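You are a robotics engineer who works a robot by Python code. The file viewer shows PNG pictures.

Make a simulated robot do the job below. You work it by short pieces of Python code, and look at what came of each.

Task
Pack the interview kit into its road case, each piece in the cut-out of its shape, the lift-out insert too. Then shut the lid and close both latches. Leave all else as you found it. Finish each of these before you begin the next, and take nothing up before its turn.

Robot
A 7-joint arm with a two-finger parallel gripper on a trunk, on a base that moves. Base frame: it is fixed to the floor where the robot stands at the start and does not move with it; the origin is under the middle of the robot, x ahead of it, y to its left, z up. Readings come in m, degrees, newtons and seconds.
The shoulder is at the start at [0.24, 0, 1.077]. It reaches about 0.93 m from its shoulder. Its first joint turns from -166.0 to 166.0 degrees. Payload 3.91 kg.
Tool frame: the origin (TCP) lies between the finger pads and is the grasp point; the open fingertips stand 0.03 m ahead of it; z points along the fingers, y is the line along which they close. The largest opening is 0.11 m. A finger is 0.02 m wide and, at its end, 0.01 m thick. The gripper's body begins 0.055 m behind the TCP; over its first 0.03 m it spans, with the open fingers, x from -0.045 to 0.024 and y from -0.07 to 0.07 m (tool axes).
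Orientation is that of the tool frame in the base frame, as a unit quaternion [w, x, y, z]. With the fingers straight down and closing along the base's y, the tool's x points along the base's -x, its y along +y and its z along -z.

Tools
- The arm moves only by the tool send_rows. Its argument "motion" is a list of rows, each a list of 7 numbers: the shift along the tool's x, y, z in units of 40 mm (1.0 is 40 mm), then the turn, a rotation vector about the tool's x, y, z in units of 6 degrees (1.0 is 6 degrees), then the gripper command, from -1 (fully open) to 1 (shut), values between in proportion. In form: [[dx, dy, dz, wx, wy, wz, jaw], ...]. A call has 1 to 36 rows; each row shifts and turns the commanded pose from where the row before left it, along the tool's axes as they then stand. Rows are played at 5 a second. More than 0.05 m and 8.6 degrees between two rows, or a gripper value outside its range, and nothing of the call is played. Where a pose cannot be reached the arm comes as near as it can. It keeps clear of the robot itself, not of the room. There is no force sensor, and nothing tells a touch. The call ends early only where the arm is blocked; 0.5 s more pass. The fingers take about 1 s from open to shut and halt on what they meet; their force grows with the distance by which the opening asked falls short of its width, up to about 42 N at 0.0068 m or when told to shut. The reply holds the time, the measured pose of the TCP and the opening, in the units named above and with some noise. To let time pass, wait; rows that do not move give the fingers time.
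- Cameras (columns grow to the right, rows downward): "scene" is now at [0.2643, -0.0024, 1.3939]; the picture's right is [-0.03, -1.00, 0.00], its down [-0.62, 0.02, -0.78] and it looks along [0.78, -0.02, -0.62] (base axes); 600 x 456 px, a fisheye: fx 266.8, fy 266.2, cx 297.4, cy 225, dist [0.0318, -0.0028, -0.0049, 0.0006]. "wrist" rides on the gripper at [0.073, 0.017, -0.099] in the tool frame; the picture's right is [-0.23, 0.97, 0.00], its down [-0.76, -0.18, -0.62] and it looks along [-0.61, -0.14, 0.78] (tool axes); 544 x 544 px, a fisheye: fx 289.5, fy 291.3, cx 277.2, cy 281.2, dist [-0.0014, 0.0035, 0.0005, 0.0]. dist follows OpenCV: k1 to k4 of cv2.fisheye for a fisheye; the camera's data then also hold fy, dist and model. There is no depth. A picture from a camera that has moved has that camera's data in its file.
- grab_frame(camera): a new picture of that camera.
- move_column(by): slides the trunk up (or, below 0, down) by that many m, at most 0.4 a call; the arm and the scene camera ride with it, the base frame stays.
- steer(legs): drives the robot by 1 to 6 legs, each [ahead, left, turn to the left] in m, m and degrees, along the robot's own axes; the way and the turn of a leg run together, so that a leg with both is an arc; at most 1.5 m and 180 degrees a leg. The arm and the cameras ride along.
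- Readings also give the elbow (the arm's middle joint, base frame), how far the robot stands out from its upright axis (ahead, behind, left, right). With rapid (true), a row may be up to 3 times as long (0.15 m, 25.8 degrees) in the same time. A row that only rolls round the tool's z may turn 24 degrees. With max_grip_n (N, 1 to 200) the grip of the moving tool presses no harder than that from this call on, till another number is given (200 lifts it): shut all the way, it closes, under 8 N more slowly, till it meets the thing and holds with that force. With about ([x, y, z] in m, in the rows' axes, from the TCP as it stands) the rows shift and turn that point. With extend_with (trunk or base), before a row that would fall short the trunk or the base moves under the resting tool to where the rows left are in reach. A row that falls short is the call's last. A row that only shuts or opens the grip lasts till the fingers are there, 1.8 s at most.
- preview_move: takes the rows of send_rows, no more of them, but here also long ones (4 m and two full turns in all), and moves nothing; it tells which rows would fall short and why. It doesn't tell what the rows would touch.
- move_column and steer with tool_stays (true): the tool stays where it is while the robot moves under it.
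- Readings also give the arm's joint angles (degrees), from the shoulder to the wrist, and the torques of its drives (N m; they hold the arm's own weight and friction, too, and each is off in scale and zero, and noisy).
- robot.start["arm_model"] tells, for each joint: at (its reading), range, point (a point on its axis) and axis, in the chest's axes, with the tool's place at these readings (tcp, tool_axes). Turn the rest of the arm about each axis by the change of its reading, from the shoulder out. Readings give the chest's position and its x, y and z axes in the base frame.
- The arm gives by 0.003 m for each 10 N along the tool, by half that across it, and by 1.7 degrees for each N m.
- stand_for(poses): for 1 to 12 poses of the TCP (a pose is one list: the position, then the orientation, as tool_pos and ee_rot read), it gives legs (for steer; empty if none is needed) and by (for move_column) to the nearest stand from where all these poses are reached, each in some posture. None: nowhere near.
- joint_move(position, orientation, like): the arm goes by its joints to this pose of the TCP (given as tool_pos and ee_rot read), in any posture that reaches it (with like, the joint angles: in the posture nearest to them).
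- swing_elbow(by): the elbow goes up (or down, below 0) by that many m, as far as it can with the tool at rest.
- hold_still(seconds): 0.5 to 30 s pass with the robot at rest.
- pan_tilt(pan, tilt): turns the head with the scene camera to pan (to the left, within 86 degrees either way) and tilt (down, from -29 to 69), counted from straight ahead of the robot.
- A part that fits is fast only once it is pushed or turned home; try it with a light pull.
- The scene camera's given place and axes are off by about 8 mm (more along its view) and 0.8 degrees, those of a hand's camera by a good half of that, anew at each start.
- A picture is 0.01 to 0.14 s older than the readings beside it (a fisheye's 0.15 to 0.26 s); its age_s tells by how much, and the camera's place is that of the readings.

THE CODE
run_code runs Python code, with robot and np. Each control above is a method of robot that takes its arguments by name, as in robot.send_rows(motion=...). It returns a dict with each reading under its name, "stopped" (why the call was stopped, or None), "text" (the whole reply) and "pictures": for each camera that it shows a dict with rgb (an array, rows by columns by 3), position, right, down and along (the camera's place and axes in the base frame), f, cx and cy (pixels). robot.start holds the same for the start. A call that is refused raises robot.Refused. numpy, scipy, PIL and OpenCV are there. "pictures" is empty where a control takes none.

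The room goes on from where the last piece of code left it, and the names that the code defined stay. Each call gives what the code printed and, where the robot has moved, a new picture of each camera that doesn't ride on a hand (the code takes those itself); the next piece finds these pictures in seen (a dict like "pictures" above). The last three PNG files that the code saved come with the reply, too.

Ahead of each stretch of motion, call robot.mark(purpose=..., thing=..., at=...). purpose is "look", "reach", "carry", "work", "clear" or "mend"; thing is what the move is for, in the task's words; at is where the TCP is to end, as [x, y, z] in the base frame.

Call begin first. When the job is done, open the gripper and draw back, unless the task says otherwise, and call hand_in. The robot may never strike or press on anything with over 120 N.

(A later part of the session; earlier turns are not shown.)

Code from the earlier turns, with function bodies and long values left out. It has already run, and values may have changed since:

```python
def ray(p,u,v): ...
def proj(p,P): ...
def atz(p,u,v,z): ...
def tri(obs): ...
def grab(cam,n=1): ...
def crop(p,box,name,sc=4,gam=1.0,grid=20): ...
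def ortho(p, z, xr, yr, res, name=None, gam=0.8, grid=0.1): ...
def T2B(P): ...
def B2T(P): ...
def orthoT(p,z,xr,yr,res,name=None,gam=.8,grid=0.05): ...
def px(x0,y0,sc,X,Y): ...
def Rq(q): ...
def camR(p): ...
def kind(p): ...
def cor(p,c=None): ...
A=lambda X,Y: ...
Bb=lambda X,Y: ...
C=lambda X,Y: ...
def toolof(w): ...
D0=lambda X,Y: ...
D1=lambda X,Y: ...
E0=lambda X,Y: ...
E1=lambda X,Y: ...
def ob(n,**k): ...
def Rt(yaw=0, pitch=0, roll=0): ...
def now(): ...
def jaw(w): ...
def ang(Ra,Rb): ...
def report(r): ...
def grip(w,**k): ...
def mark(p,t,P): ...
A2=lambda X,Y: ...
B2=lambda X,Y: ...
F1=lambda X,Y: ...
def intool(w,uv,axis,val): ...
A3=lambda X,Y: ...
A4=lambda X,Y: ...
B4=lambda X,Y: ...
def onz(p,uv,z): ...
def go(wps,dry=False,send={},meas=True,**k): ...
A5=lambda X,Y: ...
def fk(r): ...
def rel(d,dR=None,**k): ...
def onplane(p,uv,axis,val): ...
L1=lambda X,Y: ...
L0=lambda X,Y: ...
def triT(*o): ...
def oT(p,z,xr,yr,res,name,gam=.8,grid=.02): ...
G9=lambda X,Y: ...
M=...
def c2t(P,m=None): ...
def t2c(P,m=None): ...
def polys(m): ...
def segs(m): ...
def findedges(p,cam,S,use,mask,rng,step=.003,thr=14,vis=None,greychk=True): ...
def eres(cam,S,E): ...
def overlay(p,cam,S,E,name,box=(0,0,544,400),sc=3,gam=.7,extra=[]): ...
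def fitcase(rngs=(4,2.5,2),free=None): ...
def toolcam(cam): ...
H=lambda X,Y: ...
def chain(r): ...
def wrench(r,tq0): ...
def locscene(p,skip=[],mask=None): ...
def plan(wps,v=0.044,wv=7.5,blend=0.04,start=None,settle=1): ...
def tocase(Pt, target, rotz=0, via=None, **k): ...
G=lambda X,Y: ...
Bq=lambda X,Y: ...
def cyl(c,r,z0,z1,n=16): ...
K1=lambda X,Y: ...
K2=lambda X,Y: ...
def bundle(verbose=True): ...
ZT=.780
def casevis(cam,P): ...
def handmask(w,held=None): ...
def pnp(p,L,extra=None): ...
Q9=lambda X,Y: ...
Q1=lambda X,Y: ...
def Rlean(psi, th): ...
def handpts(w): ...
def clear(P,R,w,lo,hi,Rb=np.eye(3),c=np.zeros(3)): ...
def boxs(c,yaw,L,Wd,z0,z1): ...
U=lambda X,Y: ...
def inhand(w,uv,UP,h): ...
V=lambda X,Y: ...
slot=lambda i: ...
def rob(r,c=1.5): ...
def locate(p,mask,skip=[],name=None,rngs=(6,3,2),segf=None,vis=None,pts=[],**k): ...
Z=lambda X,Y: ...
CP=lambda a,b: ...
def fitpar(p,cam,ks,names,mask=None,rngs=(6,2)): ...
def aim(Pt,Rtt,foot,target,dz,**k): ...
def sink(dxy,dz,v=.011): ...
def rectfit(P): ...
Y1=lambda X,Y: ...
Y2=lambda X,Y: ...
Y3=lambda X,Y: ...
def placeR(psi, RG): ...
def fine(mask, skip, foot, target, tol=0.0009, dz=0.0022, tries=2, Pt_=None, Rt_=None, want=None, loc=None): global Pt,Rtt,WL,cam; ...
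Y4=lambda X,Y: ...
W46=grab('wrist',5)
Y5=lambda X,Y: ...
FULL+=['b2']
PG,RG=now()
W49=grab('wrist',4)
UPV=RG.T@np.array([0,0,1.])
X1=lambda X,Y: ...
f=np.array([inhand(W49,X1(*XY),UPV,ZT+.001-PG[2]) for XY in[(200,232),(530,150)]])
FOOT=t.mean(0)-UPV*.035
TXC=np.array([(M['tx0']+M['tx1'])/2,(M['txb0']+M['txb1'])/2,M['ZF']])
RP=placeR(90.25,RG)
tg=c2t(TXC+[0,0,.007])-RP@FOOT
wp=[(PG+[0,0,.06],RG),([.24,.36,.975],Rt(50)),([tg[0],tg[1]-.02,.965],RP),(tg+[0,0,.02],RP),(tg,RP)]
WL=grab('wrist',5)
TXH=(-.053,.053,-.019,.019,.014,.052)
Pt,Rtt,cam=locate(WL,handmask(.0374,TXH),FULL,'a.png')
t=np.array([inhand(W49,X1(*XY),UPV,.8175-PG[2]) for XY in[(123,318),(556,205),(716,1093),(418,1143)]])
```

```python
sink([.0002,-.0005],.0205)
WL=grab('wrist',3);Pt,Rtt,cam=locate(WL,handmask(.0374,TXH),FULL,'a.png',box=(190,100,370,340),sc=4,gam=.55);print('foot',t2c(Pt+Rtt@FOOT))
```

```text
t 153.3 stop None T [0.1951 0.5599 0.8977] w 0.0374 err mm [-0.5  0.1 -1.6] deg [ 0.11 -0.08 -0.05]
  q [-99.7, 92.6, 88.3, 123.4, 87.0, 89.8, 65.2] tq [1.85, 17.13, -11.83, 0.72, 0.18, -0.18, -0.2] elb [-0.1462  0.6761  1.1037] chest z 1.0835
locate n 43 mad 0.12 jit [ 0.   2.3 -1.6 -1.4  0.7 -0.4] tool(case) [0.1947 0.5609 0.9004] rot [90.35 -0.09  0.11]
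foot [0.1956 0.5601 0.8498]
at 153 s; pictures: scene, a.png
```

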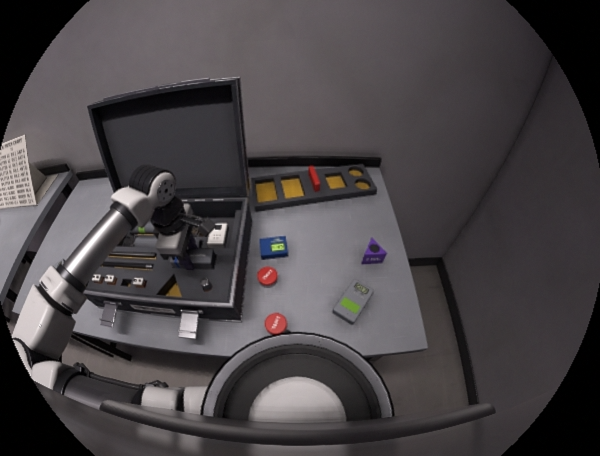

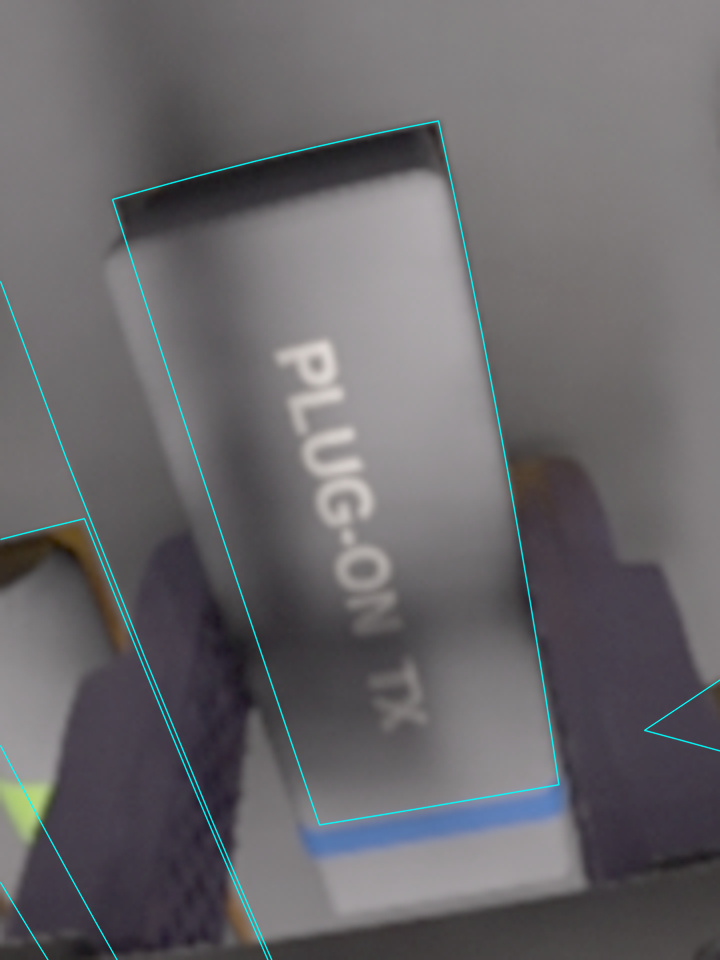

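```python
import inspect
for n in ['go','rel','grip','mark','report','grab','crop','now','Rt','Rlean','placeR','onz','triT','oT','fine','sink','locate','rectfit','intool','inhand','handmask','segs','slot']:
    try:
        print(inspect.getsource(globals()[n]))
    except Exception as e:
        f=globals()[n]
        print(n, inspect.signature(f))
print(M)
print(FULL)
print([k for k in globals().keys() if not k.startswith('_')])
```

```text
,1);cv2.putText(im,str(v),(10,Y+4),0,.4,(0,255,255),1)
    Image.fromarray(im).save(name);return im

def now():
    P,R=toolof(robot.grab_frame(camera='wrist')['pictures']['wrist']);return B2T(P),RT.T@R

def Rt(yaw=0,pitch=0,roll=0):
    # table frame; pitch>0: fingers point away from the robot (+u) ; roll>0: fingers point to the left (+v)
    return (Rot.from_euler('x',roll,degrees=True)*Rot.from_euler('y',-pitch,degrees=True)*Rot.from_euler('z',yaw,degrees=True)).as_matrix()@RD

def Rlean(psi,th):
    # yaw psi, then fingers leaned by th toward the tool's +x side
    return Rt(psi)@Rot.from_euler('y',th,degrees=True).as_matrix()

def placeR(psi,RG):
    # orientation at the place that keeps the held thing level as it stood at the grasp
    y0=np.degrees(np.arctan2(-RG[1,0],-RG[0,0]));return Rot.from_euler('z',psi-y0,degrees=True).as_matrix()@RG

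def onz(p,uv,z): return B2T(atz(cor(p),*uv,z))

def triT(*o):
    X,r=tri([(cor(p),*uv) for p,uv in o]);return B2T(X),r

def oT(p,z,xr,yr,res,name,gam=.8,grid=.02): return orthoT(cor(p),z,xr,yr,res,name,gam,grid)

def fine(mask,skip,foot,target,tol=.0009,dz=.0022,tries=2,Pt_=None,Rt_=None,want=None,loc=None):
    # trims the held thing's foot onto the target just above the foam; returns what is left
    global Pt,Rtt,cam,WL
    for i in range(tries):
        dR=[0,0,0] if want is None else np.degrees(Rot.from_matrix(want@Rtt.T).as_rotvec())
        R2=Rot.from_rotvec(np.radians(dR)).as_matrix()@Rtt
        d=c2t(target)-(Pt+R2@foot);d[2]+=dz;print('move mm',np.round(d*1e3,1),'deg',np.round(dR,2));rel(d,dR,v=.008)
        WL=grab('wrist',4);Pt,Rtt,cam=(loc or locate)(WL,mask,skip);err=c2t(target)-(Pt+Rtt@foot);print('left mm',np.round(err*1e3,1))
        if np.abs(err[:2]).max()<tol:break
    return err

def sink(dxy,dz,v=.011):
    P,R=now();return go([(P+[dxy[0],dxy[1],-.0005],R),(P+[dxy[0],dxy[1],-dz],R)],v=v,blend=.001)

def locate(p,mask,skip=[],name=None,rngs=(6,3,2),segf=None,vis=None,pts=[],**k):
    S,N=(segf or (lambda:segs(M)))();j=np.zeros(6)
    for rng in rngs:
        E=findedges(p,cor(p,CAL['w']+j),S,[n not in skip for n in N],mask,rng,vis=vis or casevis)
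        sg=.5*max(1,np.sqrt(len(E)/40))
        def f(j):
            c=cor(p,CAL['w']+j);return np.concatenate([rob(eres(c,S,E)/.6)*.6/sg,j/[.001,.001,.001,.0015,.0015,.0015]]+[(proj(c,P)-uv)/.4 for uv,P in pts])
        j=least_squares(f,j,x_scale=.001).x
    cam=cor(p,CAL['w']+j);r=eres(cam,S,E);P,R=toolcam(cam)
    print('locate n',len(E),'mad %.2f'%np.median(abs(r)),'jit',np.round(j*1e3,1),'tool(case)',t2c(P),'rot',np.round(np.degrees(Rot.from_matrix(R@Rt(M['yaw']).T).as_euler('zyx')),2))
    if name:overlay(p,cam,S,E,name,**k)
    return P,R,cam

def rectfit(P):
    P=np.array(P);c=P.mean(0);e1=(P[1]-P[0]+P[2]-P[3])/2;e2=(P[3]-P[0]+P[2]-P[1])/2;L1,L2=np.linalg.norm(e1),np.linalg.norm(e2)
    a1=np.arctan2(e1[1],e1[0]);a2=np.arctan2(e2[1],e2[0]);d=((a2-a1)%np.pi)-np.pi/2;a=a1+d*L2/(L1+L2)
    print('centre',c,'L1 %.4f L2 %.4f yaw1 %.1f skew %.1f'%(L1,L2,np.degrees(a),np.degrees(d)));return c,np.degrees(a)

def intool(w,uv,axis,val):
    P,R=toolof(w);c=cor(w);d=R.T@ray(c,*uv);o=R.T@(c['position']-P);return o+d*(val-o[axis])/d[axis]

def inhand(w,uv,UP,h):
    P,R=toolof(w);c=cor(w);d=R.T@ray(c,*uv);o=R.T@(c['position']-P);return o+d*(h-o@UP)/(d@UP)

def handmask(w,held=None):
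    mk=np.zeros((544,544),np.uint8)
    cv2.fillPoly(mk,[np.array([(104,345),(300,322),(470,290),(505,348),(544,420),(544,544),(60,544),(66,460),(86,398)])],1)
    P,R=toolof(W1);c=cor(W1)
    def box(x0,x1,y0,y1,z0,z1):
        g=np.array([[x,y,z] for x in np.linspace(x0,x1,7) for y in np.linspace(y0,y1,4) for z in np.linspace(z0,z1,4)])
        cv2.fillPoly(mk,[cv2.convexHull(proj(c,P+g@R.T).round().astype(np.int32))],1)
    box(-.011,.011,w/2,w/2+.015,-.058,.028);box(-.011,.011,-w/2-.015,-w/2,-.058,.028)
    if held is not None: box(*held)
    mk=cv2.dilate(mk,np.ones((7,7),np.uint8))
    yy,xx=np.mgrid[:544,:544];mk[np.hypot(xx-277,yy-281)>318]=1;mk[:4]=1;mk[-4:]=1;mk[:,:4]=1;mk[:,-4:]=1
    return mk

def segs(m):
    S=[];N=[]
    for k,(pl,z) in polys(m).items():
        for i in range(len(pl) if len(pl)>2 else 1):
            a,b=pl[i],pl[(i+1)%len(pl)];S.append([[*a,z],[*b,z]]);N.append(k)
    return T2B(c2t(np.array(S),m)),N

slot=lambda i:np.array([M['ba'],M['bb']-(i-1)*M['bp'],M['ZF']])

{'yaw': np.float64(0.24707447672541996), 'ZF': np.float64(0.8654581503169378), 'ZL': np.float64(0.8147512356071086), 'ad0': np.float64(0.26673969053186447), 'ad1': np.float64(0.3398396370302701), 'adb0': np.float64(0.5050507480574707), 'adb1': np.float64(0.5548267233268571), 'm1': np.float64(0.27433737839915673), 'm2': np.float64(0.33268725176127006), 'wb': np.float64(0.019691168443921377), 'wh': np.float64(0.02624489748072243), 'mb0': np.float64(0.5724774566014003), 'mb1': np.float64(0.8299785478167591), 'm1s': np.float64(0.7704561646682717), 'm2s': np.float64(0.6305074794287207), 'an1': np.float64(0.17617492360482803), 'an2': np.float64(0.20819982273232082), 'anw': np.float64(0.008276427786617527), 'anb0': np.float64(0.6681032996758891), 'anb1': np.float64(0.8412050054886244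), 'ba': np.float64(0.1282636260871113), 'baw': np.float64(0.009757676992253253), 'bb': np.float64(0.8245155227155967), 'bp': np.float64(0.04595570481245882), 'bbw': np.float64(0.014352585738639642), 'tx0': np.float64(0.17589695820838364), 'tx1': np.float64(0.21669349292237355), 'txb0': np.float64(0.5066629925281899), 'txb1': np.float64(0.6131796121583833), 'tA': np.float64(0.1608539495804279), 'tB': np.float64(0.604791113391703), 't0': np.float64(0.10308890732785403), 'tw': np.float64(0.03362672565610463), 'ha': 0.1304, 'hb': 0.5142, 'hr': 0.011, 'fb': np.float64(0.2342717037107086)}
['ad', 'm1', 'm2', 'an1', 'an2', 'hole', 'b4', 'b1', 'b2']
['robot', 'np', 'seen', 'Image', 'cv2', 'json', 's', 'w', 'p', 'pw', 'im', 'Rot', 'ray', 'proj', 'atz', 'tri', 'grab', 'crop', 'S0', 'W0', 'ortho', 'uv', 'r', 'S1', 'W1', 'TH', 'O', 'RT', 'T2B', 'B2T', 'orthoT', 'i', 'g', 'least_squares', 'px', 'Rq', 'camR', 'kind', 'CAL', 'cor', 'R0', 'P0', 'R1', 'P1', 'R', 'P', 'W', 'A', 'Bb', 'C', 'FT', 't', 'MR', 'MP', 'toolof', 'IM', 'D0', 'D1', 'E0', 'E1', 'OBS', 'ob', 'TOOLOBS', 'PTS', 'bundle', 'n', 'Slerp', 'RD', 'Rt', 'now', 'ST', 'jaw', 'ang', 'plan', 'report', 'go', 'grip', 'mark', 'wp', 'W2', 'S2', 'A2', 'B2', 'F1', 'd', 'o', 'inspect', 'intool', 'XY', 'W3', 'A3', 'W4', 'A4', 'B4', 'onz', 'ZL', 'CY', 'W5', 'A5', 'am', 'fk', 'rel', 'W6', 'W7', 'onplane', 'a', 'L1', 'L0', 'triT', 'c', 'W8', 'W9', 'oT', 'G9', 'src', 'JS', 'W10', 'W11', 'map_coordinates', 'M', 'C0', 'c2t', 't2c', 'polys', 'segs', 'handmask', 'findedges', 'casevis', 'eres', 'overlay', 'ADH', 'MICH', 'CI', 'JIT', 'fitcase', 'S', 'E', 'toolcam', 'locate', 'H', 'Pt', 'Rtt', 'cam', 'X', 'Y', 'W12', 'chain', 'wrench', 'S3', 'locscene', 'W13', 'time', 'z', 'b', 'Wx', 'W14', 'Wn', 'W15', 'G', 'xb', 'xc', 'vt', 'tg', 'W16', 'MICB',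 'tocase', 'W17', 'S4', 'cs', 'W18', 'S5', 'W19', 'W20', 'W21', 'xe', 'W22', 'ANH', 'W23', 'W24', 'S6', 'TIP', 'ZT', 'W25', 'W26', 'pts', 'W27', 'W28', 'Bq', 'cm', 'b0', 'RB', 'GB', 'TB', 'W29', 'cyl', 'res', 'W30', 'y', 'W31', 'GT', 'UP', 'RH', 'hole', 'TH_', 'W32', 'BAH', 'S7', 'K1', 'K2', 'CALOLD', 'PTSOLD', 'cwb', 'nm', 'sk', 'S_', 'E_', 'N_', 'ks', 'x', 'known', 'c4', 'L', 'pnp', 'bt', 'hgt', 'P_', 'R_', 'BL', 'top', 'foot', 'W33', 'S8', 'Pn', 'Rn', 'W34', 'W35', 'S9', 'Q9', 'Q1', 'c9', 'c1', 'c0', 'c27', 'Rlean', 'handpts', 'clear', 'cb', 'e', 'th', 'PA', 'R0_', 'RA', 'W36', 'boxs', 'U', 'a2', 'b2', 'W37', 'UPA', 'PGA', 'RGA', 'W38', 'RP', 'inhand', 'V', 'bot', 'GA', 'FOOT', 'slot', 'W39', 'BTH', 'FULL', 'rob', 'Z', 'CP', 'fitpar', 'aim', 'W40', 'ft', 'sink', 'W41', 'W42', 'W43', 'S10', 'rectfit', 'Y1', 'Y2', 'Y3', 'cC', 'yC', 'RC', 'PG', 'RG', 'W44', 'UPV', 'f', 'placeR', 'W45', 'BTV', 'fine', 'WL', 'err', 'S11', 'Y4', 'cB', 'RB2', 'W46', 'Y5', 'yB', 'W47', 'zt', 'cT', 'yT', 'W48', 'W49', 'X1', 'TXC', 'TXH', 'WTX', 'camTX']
at 153 s; pictures: none, as the robot has not moved
```

```python
Sx=grab('scene',4);Wx=grab('wrist',4)
crop(Sx,(0,0,600,456),'a.png',2.5,.8)
crop(Wx,(0,0,544,544),'b.png',2.5,.8)
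crop(W46,(0,0,544,544),'c.png',2.5,.8)
```

```text
Traceback (most recent call last):
  File "code95", line 3, in <module>
    crop(Sx,(0,0,600,456),'a.png',2.5,.8)
    ~~~~^^^^^^^^^^^^^^^^^^^^^^^^^^^^^^^^^
  File "code2", line 36, in crop
    im=np.array(Image.fromarray(a).crop(box).resize(((x1-x0)*sc,(y1-y0)*sc),Image.BICUBIC))
                ~~~~~~~~~~~~~~~~~~~~~~~~~~~~~~~~~~~^^^^^^^^^^^^^^^^^^^^^^^^^^^^^^^^^^^^^^^
TypeError: 'float' object cannot be interpreted as an integer
at 153 s; pictures: none, as the robot has not moved
```

```python
crop(Sx,(0,0,600,456),'a.png',3,.8)
crop(Wx,(0,0,544,544),'b.png',2,.8)
crop(W46,(0,0,544,544),'c.png',3,.8)
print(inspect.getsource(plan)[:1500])
```

```text
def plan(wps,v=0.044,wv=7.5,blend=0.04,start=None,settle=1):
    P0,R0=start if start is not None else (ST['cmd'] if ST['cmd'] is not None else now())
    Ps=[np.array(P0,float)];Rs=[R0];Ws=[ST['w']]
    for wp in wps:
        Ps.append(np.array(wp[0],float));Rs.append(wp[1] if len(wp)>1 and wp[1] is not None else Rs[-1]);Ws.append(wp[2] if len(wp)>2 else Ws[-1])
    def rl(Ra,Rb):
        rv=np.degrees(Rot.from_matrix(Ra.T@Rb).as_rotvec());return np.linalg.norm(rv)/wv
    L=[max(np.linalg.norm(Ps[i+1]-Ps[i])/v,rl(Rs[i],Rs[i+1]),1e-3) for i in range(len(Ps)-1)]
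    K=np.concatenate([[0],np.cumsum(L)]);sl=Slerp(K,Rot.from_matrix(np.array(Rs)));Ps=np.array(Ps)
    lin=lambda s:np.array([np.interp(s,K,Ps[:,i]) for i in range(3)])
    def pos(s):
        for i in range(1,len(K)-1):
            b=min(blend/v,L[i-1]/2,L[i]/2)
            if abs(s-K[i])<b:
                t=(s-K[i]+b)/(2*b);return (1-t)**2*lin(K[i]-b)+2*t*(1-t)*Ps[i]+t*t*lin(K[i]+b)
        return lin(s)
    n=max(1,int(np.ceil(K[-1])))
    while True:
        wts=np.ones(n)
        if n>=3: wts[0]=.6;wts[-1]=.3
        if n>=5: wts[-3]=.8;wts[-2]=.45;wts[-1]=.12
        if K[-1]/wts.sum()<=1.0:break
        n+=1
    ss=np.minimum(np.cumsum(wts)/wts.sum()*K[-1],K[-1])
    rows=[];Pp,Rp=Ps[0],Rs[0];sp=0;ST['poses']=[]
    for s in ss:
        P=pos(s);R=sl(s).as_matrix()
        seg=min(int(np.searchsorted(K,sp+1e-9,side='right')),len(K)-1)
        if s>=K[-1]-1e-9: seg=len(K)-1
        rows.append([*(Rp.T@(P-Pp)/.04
at 153 s; pictures: a.png, b.png, c.png
```

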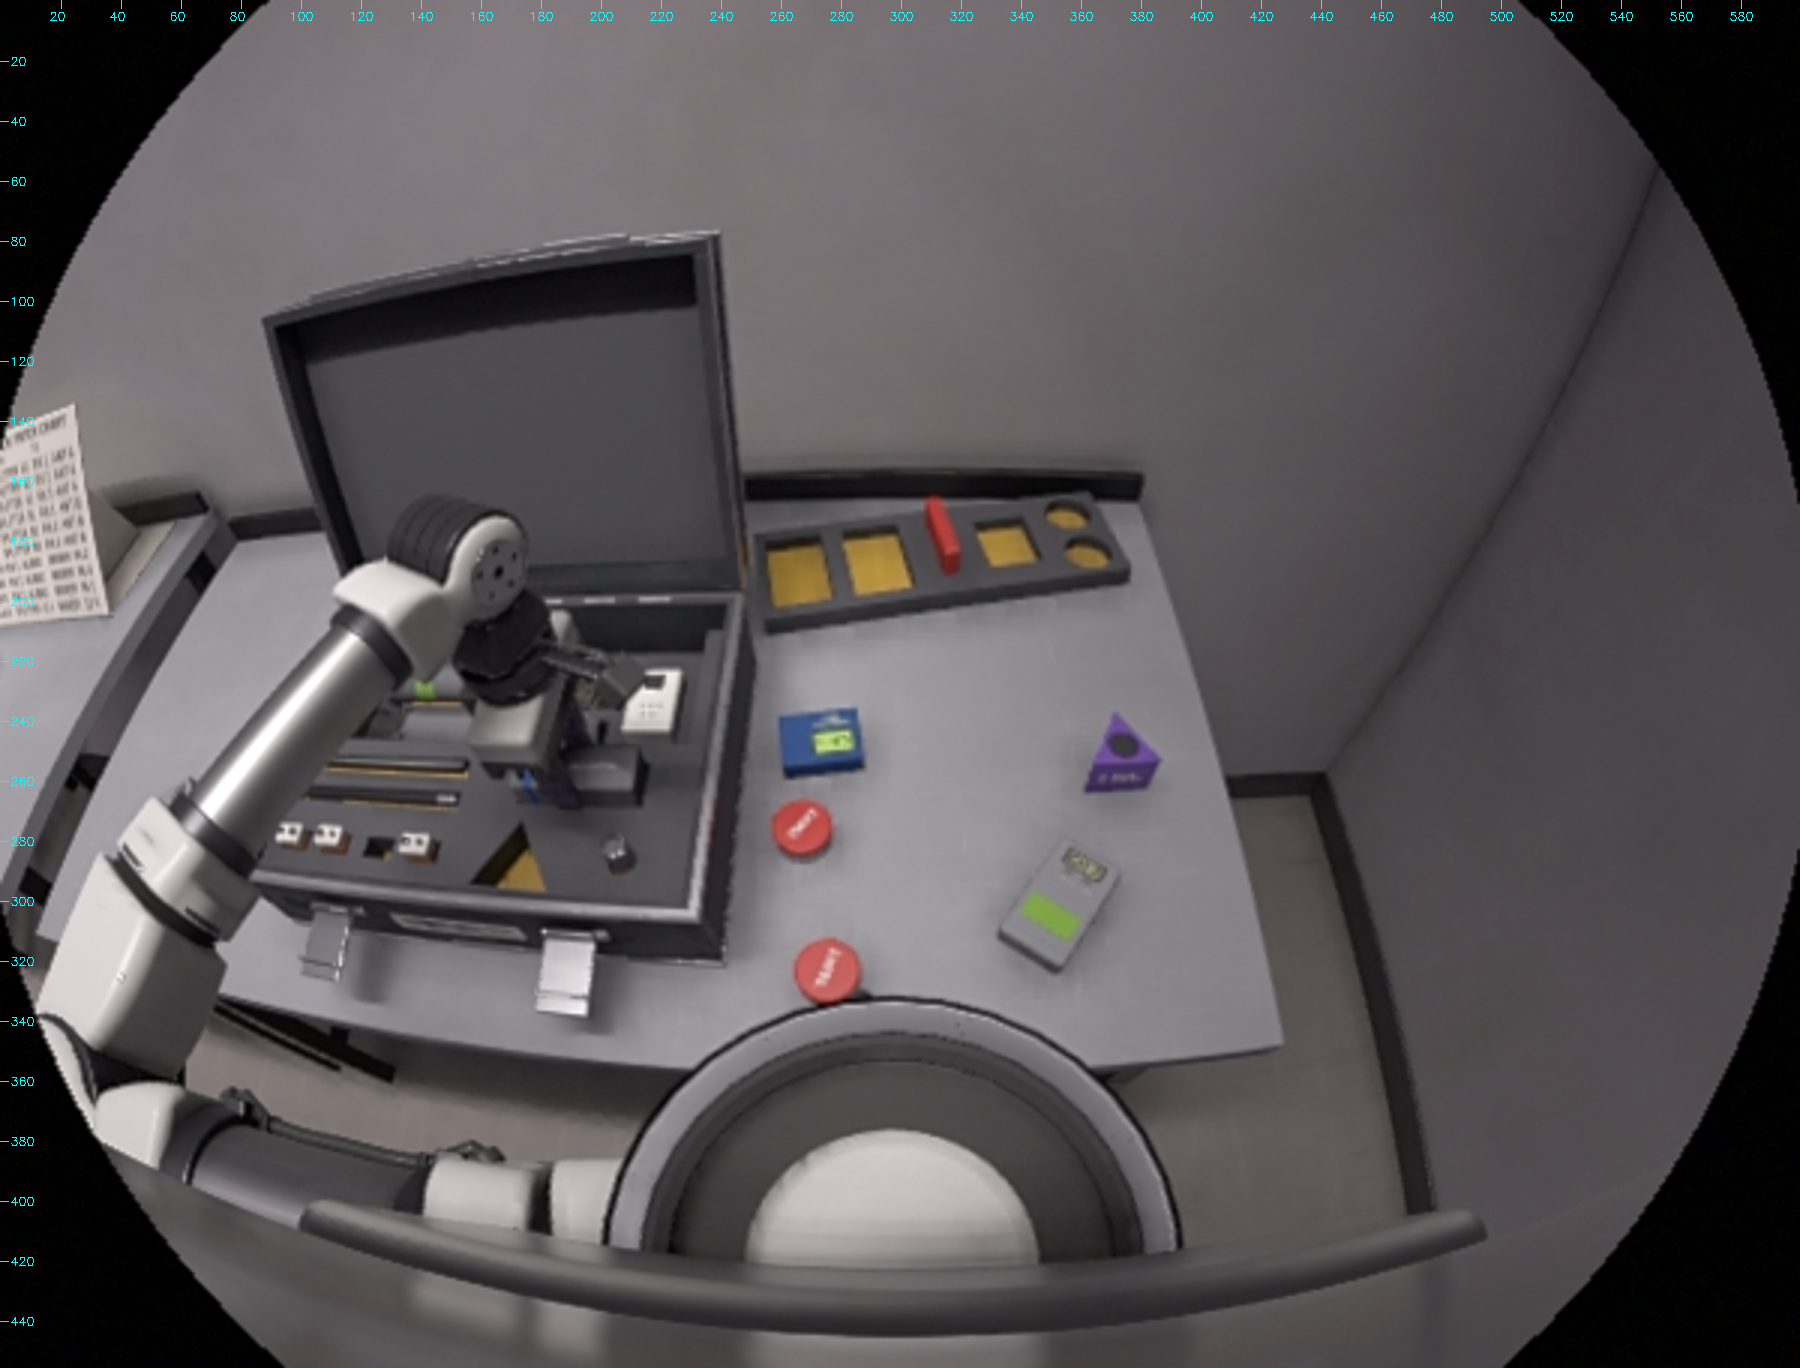

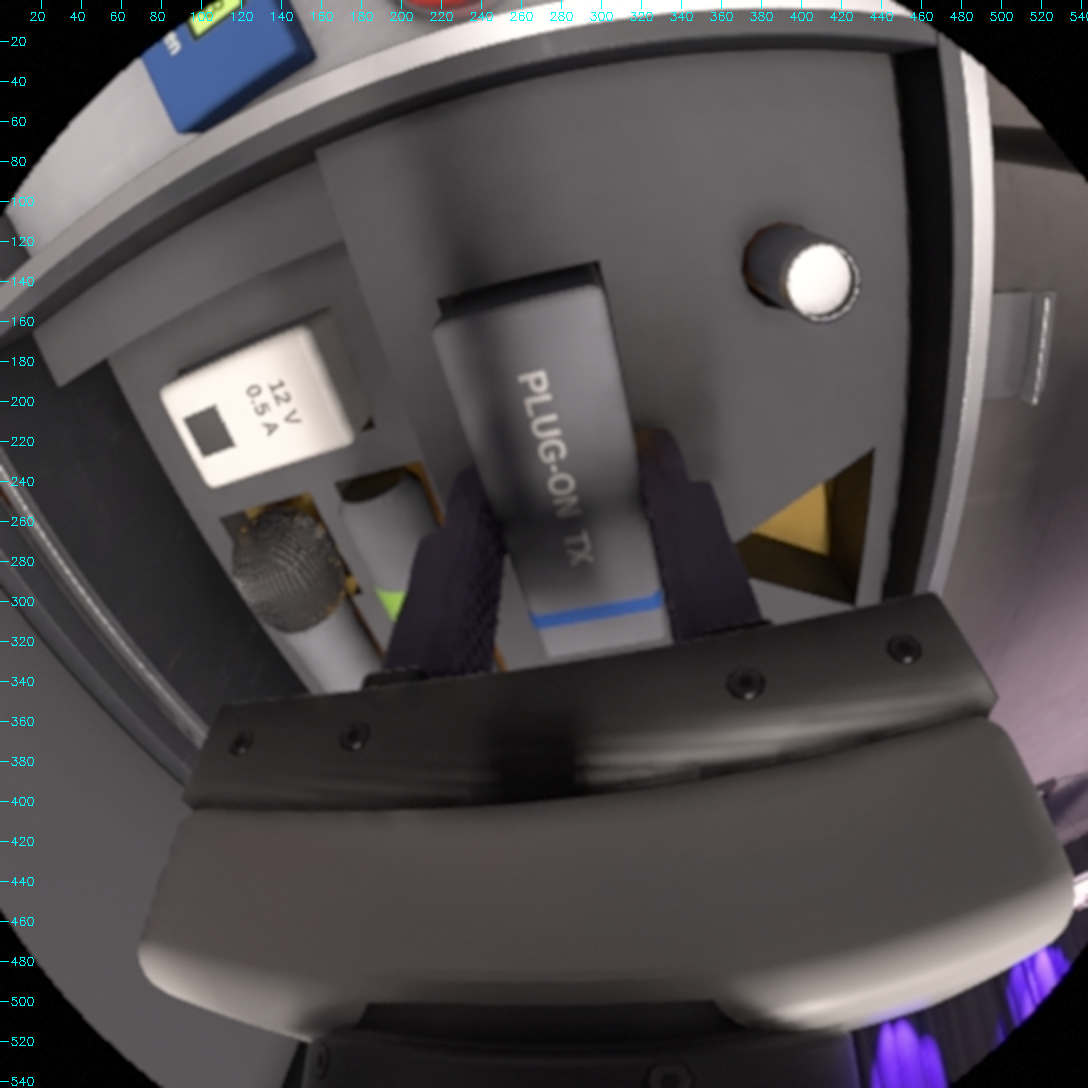

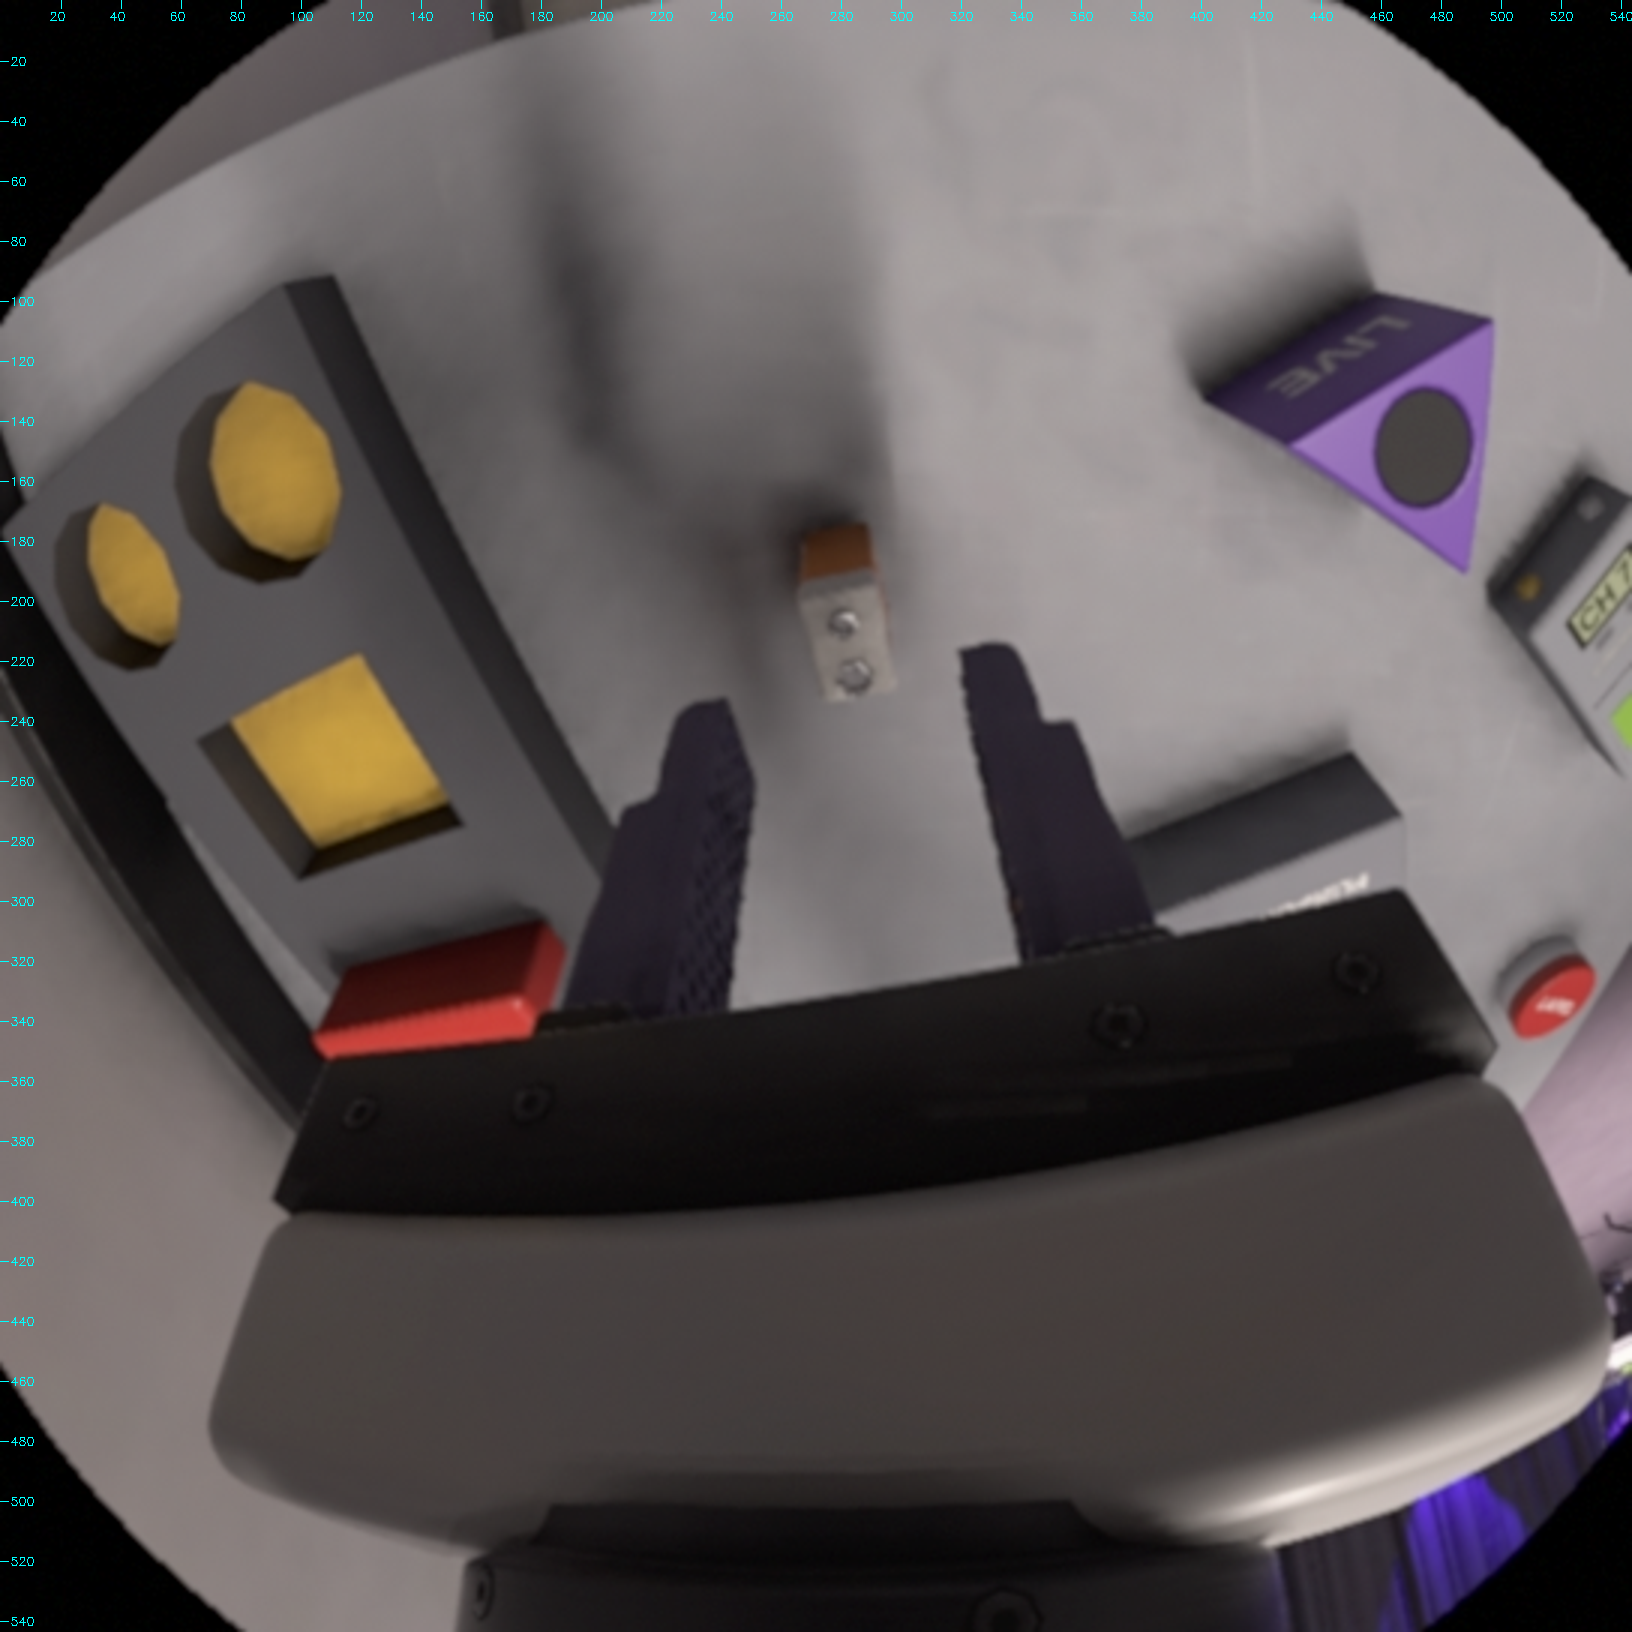

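```python
P,R=now()
mark('clear','plug-on transmitter',P+[0,0,.06])
grip(0.047);FULL.append('tx')
RF=Rt(92)
PH=np.array([0.2652,0.119,0.878])
mark('reach','mic flag',[0.2652,0.119,0.840])
go([(P+[0,0,.03],R,0.047),(P+[0,-.02,.07],R,0.06),(np.array([0.255,0.19,0.955]),RF,0.072),(PH,RF,0.072)],blend=.04)
W50=grab('wrist',4);crop(W50,(0,0,544,544),'a.png',3,.8)
S12=grab('scene',4);crop(S12,(70,150,310,350),'b.png',6,.8)
```

```text
t 154.1 stop None T [0.195  0.5597 0.8979] w 0.0474 err mm [-0.6 -0.1 -1.4] deg [ 0.11 -0.11 -0.05]
  q [-99.7, 92.7, 88.3, 123.4, 87.0, 89.8, 65.2] tq [1.48, 17.22, -11.45, 0.13, 0.12, -0.05, -0.15] elb [-0.1473  0.6761  1.1015] chest z 1.0836
t 157.5 stop None T [0.2655 0.1201 0.8784] w 0.0723 err mm [0.3 1.1 0.4] deg [-0.08  0.06 -0.2 ]
  q [-31.9, 100.6, 96.7, 117.1, 83.5, 79.1, 3.8] tq [1.49, 17.17, -11.53, -0.25, 0.24, -0.22, -0.2] elb [0.197  0.468  1.1418] chest z 1.0836
at 157 s; pictures: scene, a.png, b.png
```

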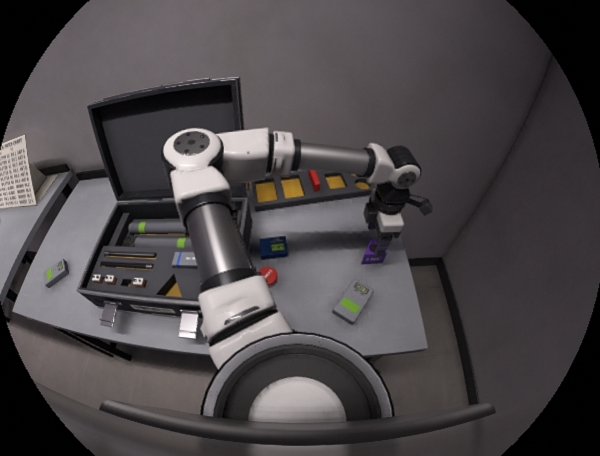

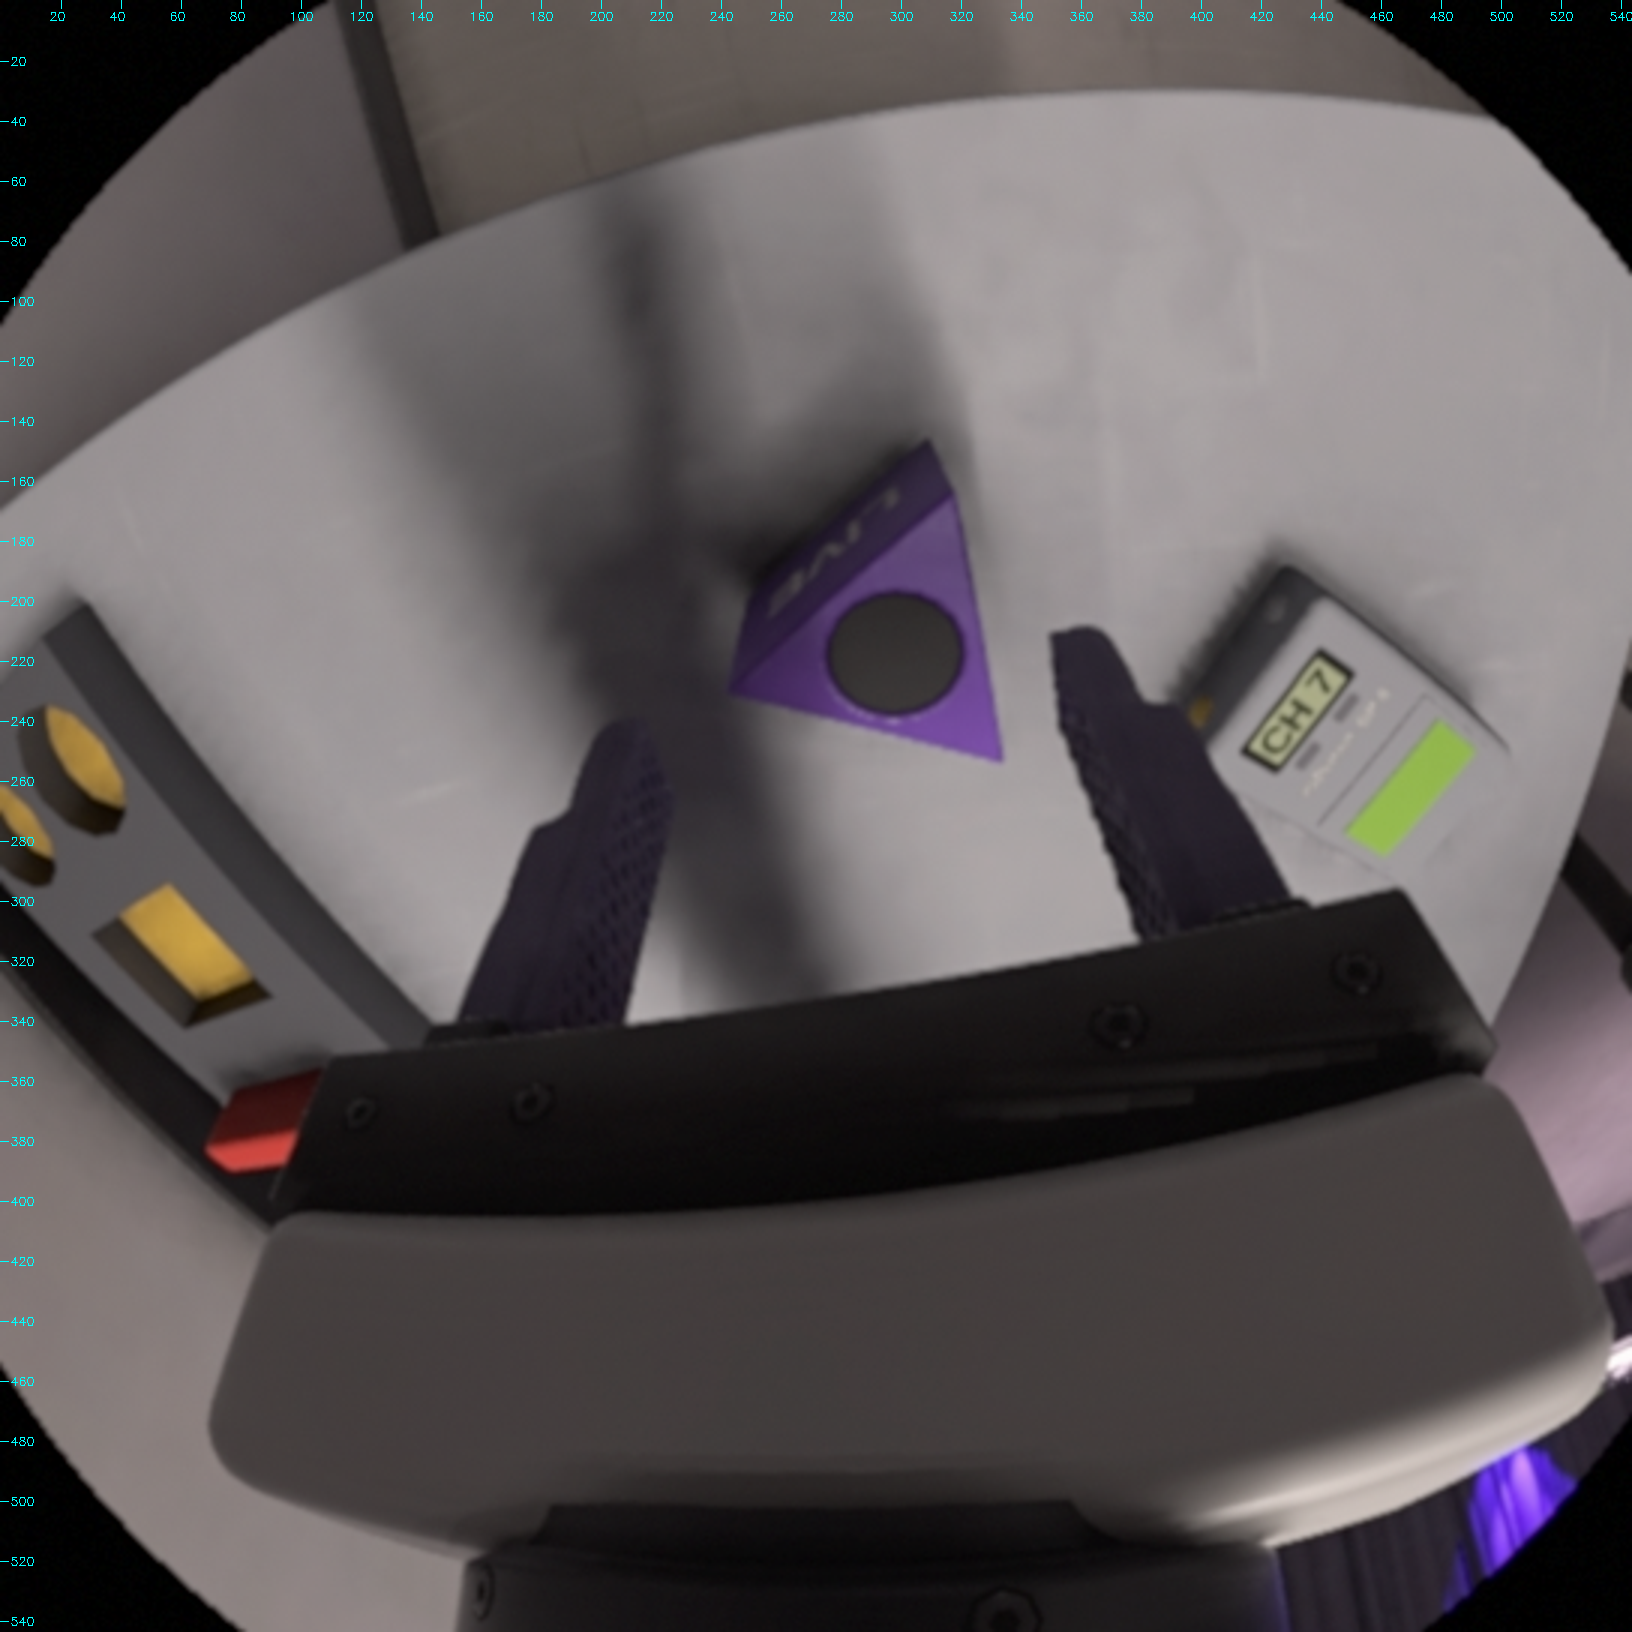

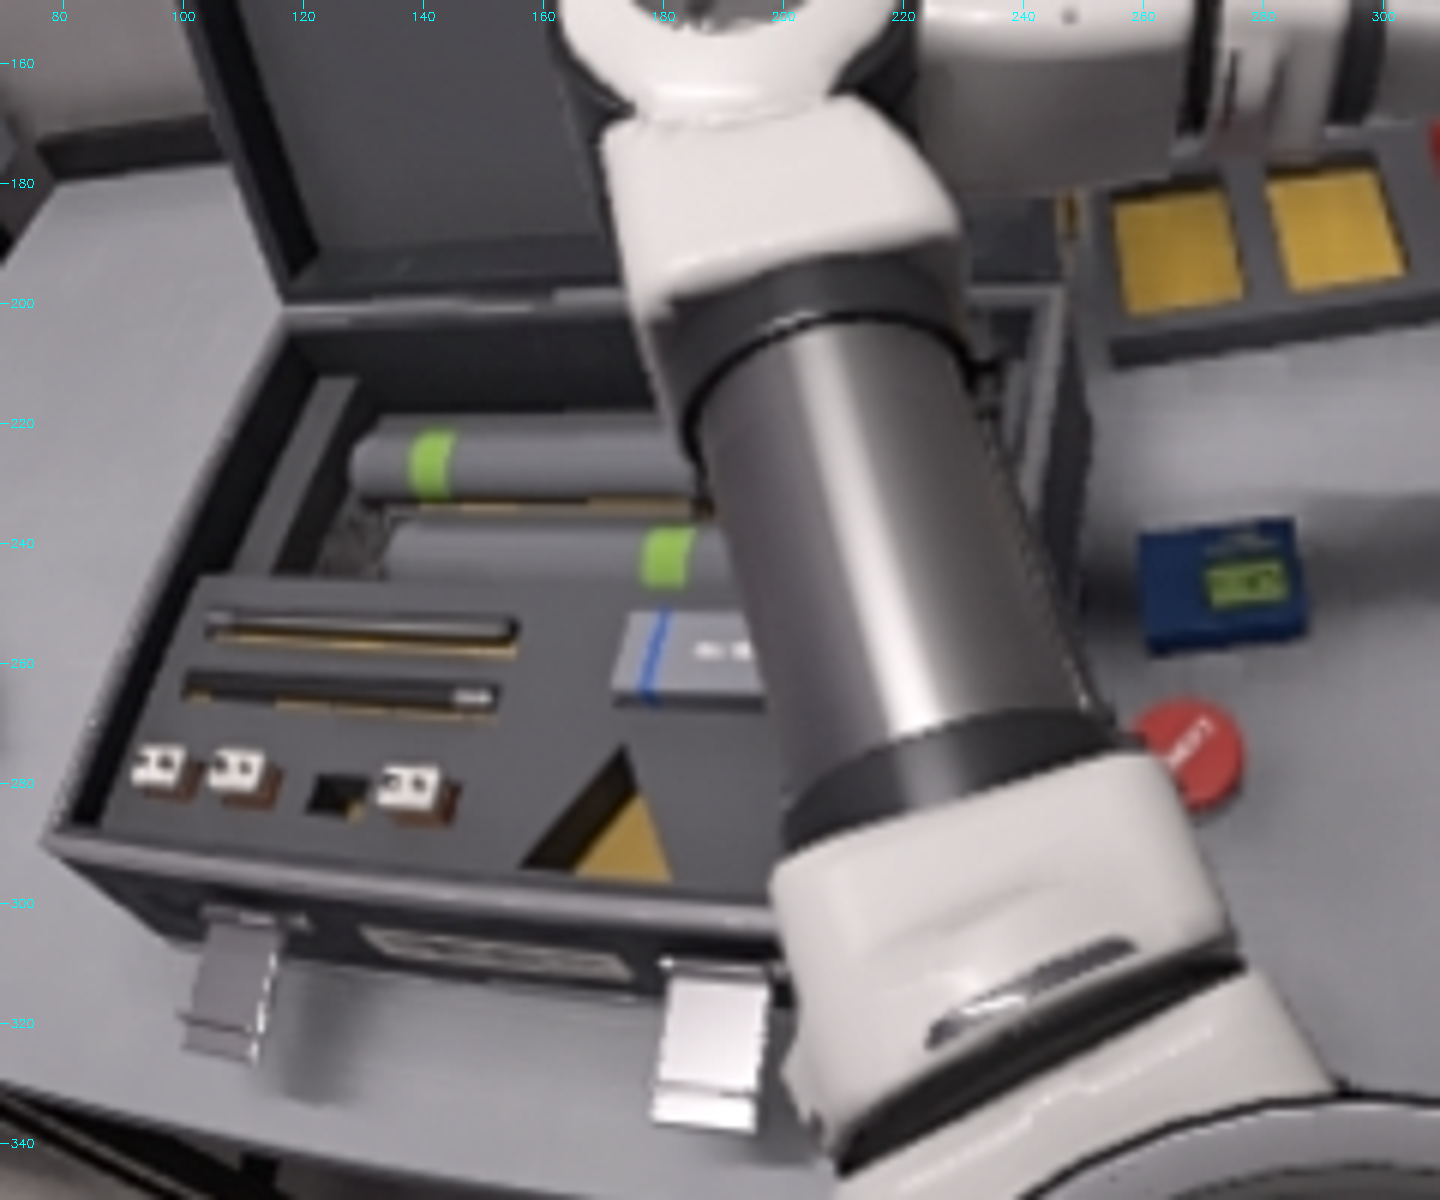

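```python
Q=[onz(W50,H(*q),0.829) for q in [(953,491),(1004,764),(728,693)]]
print(Q,[np.linalg.norm(Q[i]-Q[i-1]) for i in range(3)],np.mean(Q,0))
print(onz(W50,H(930,438),ZT))
print(np.degrees(np.arctan2(-(Q[1]-Q[0])[0],(Q[1]-Q[0])[1])))
print(triT((W50,H(953,491)),(W46,H(1495,320))),triT((W50,H(1004,764)),(W46,H(1467,575))),triT((W50,H(728,693)),(W46,H(1288,446))))
```

```text
[array([0.2409, 0.088 , 0.829 ]), array([0.2379, 0.1497, 0.829 ]), array([0.2921, 0.1212, 0.829 ])] [np.float64(0.06099659530594099), np.float64(0.06170507946935104), np.float64(0.06123295593761372)] [0.257  0.1196 0.829 ]
[0.2405 0.0884 0.78  ]
2.7773618118202803
(array([0.2408, 0.0885, 0.8297]), [[0.6, 1.1], [-0.3, -1.0]]) (array([0.238 , 0.1493, 0.8296]), [[0.0, 0.0], [-0.0, -0.0]]) (array([0.2919, 0.1211, 0.8296]), [[0.2, 0.4], [-0.2, -0.4]])
at 157 s; pictures: none, as the robot has not moved
```

```python
RF=Rt(92.6)
go([(np.array([0.2657,0.120,0.8405]),RF,0.066)],v=.02)
grip(0.0)
W51=grab('wrist',4);crop(W51,(220,160,380,320),'a.png',8,.7)
PG,RG=now()
```

```text
t 158.2 stop None T [0.2641 0.1206 0.8381] w 0.0662 err mm [-1.6  0.6 -2.4] deg [-0.13  0.04 -0.02]
  q [-31.2, 98.1, 101.0, 117.0, 87.7, 76.5, 2.2] tq [1.39, 18.37, -11.46, 0.72, 0.21, -0.17, -0.18] elb [0.2016 0.4677 1.1266] chest z 1.0836
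t 159.5 stop None T [0.2642 0.1208 0.8384] w 0.0516 err mm [-1.5  0.8 -2.1] deg [-0.15  0.02 -0.01]
  q [-31.2, 98.1, 101.0, 117.0, 87.7, 76.5, 2.2] tq [1.55, 17.9, -11.38, 0.22, 0.16, -0.09, -0.18] elb [0.2016 0.4677 1.1266] chest z 1.0836
at 160 s; pictures: scene, a.png
```

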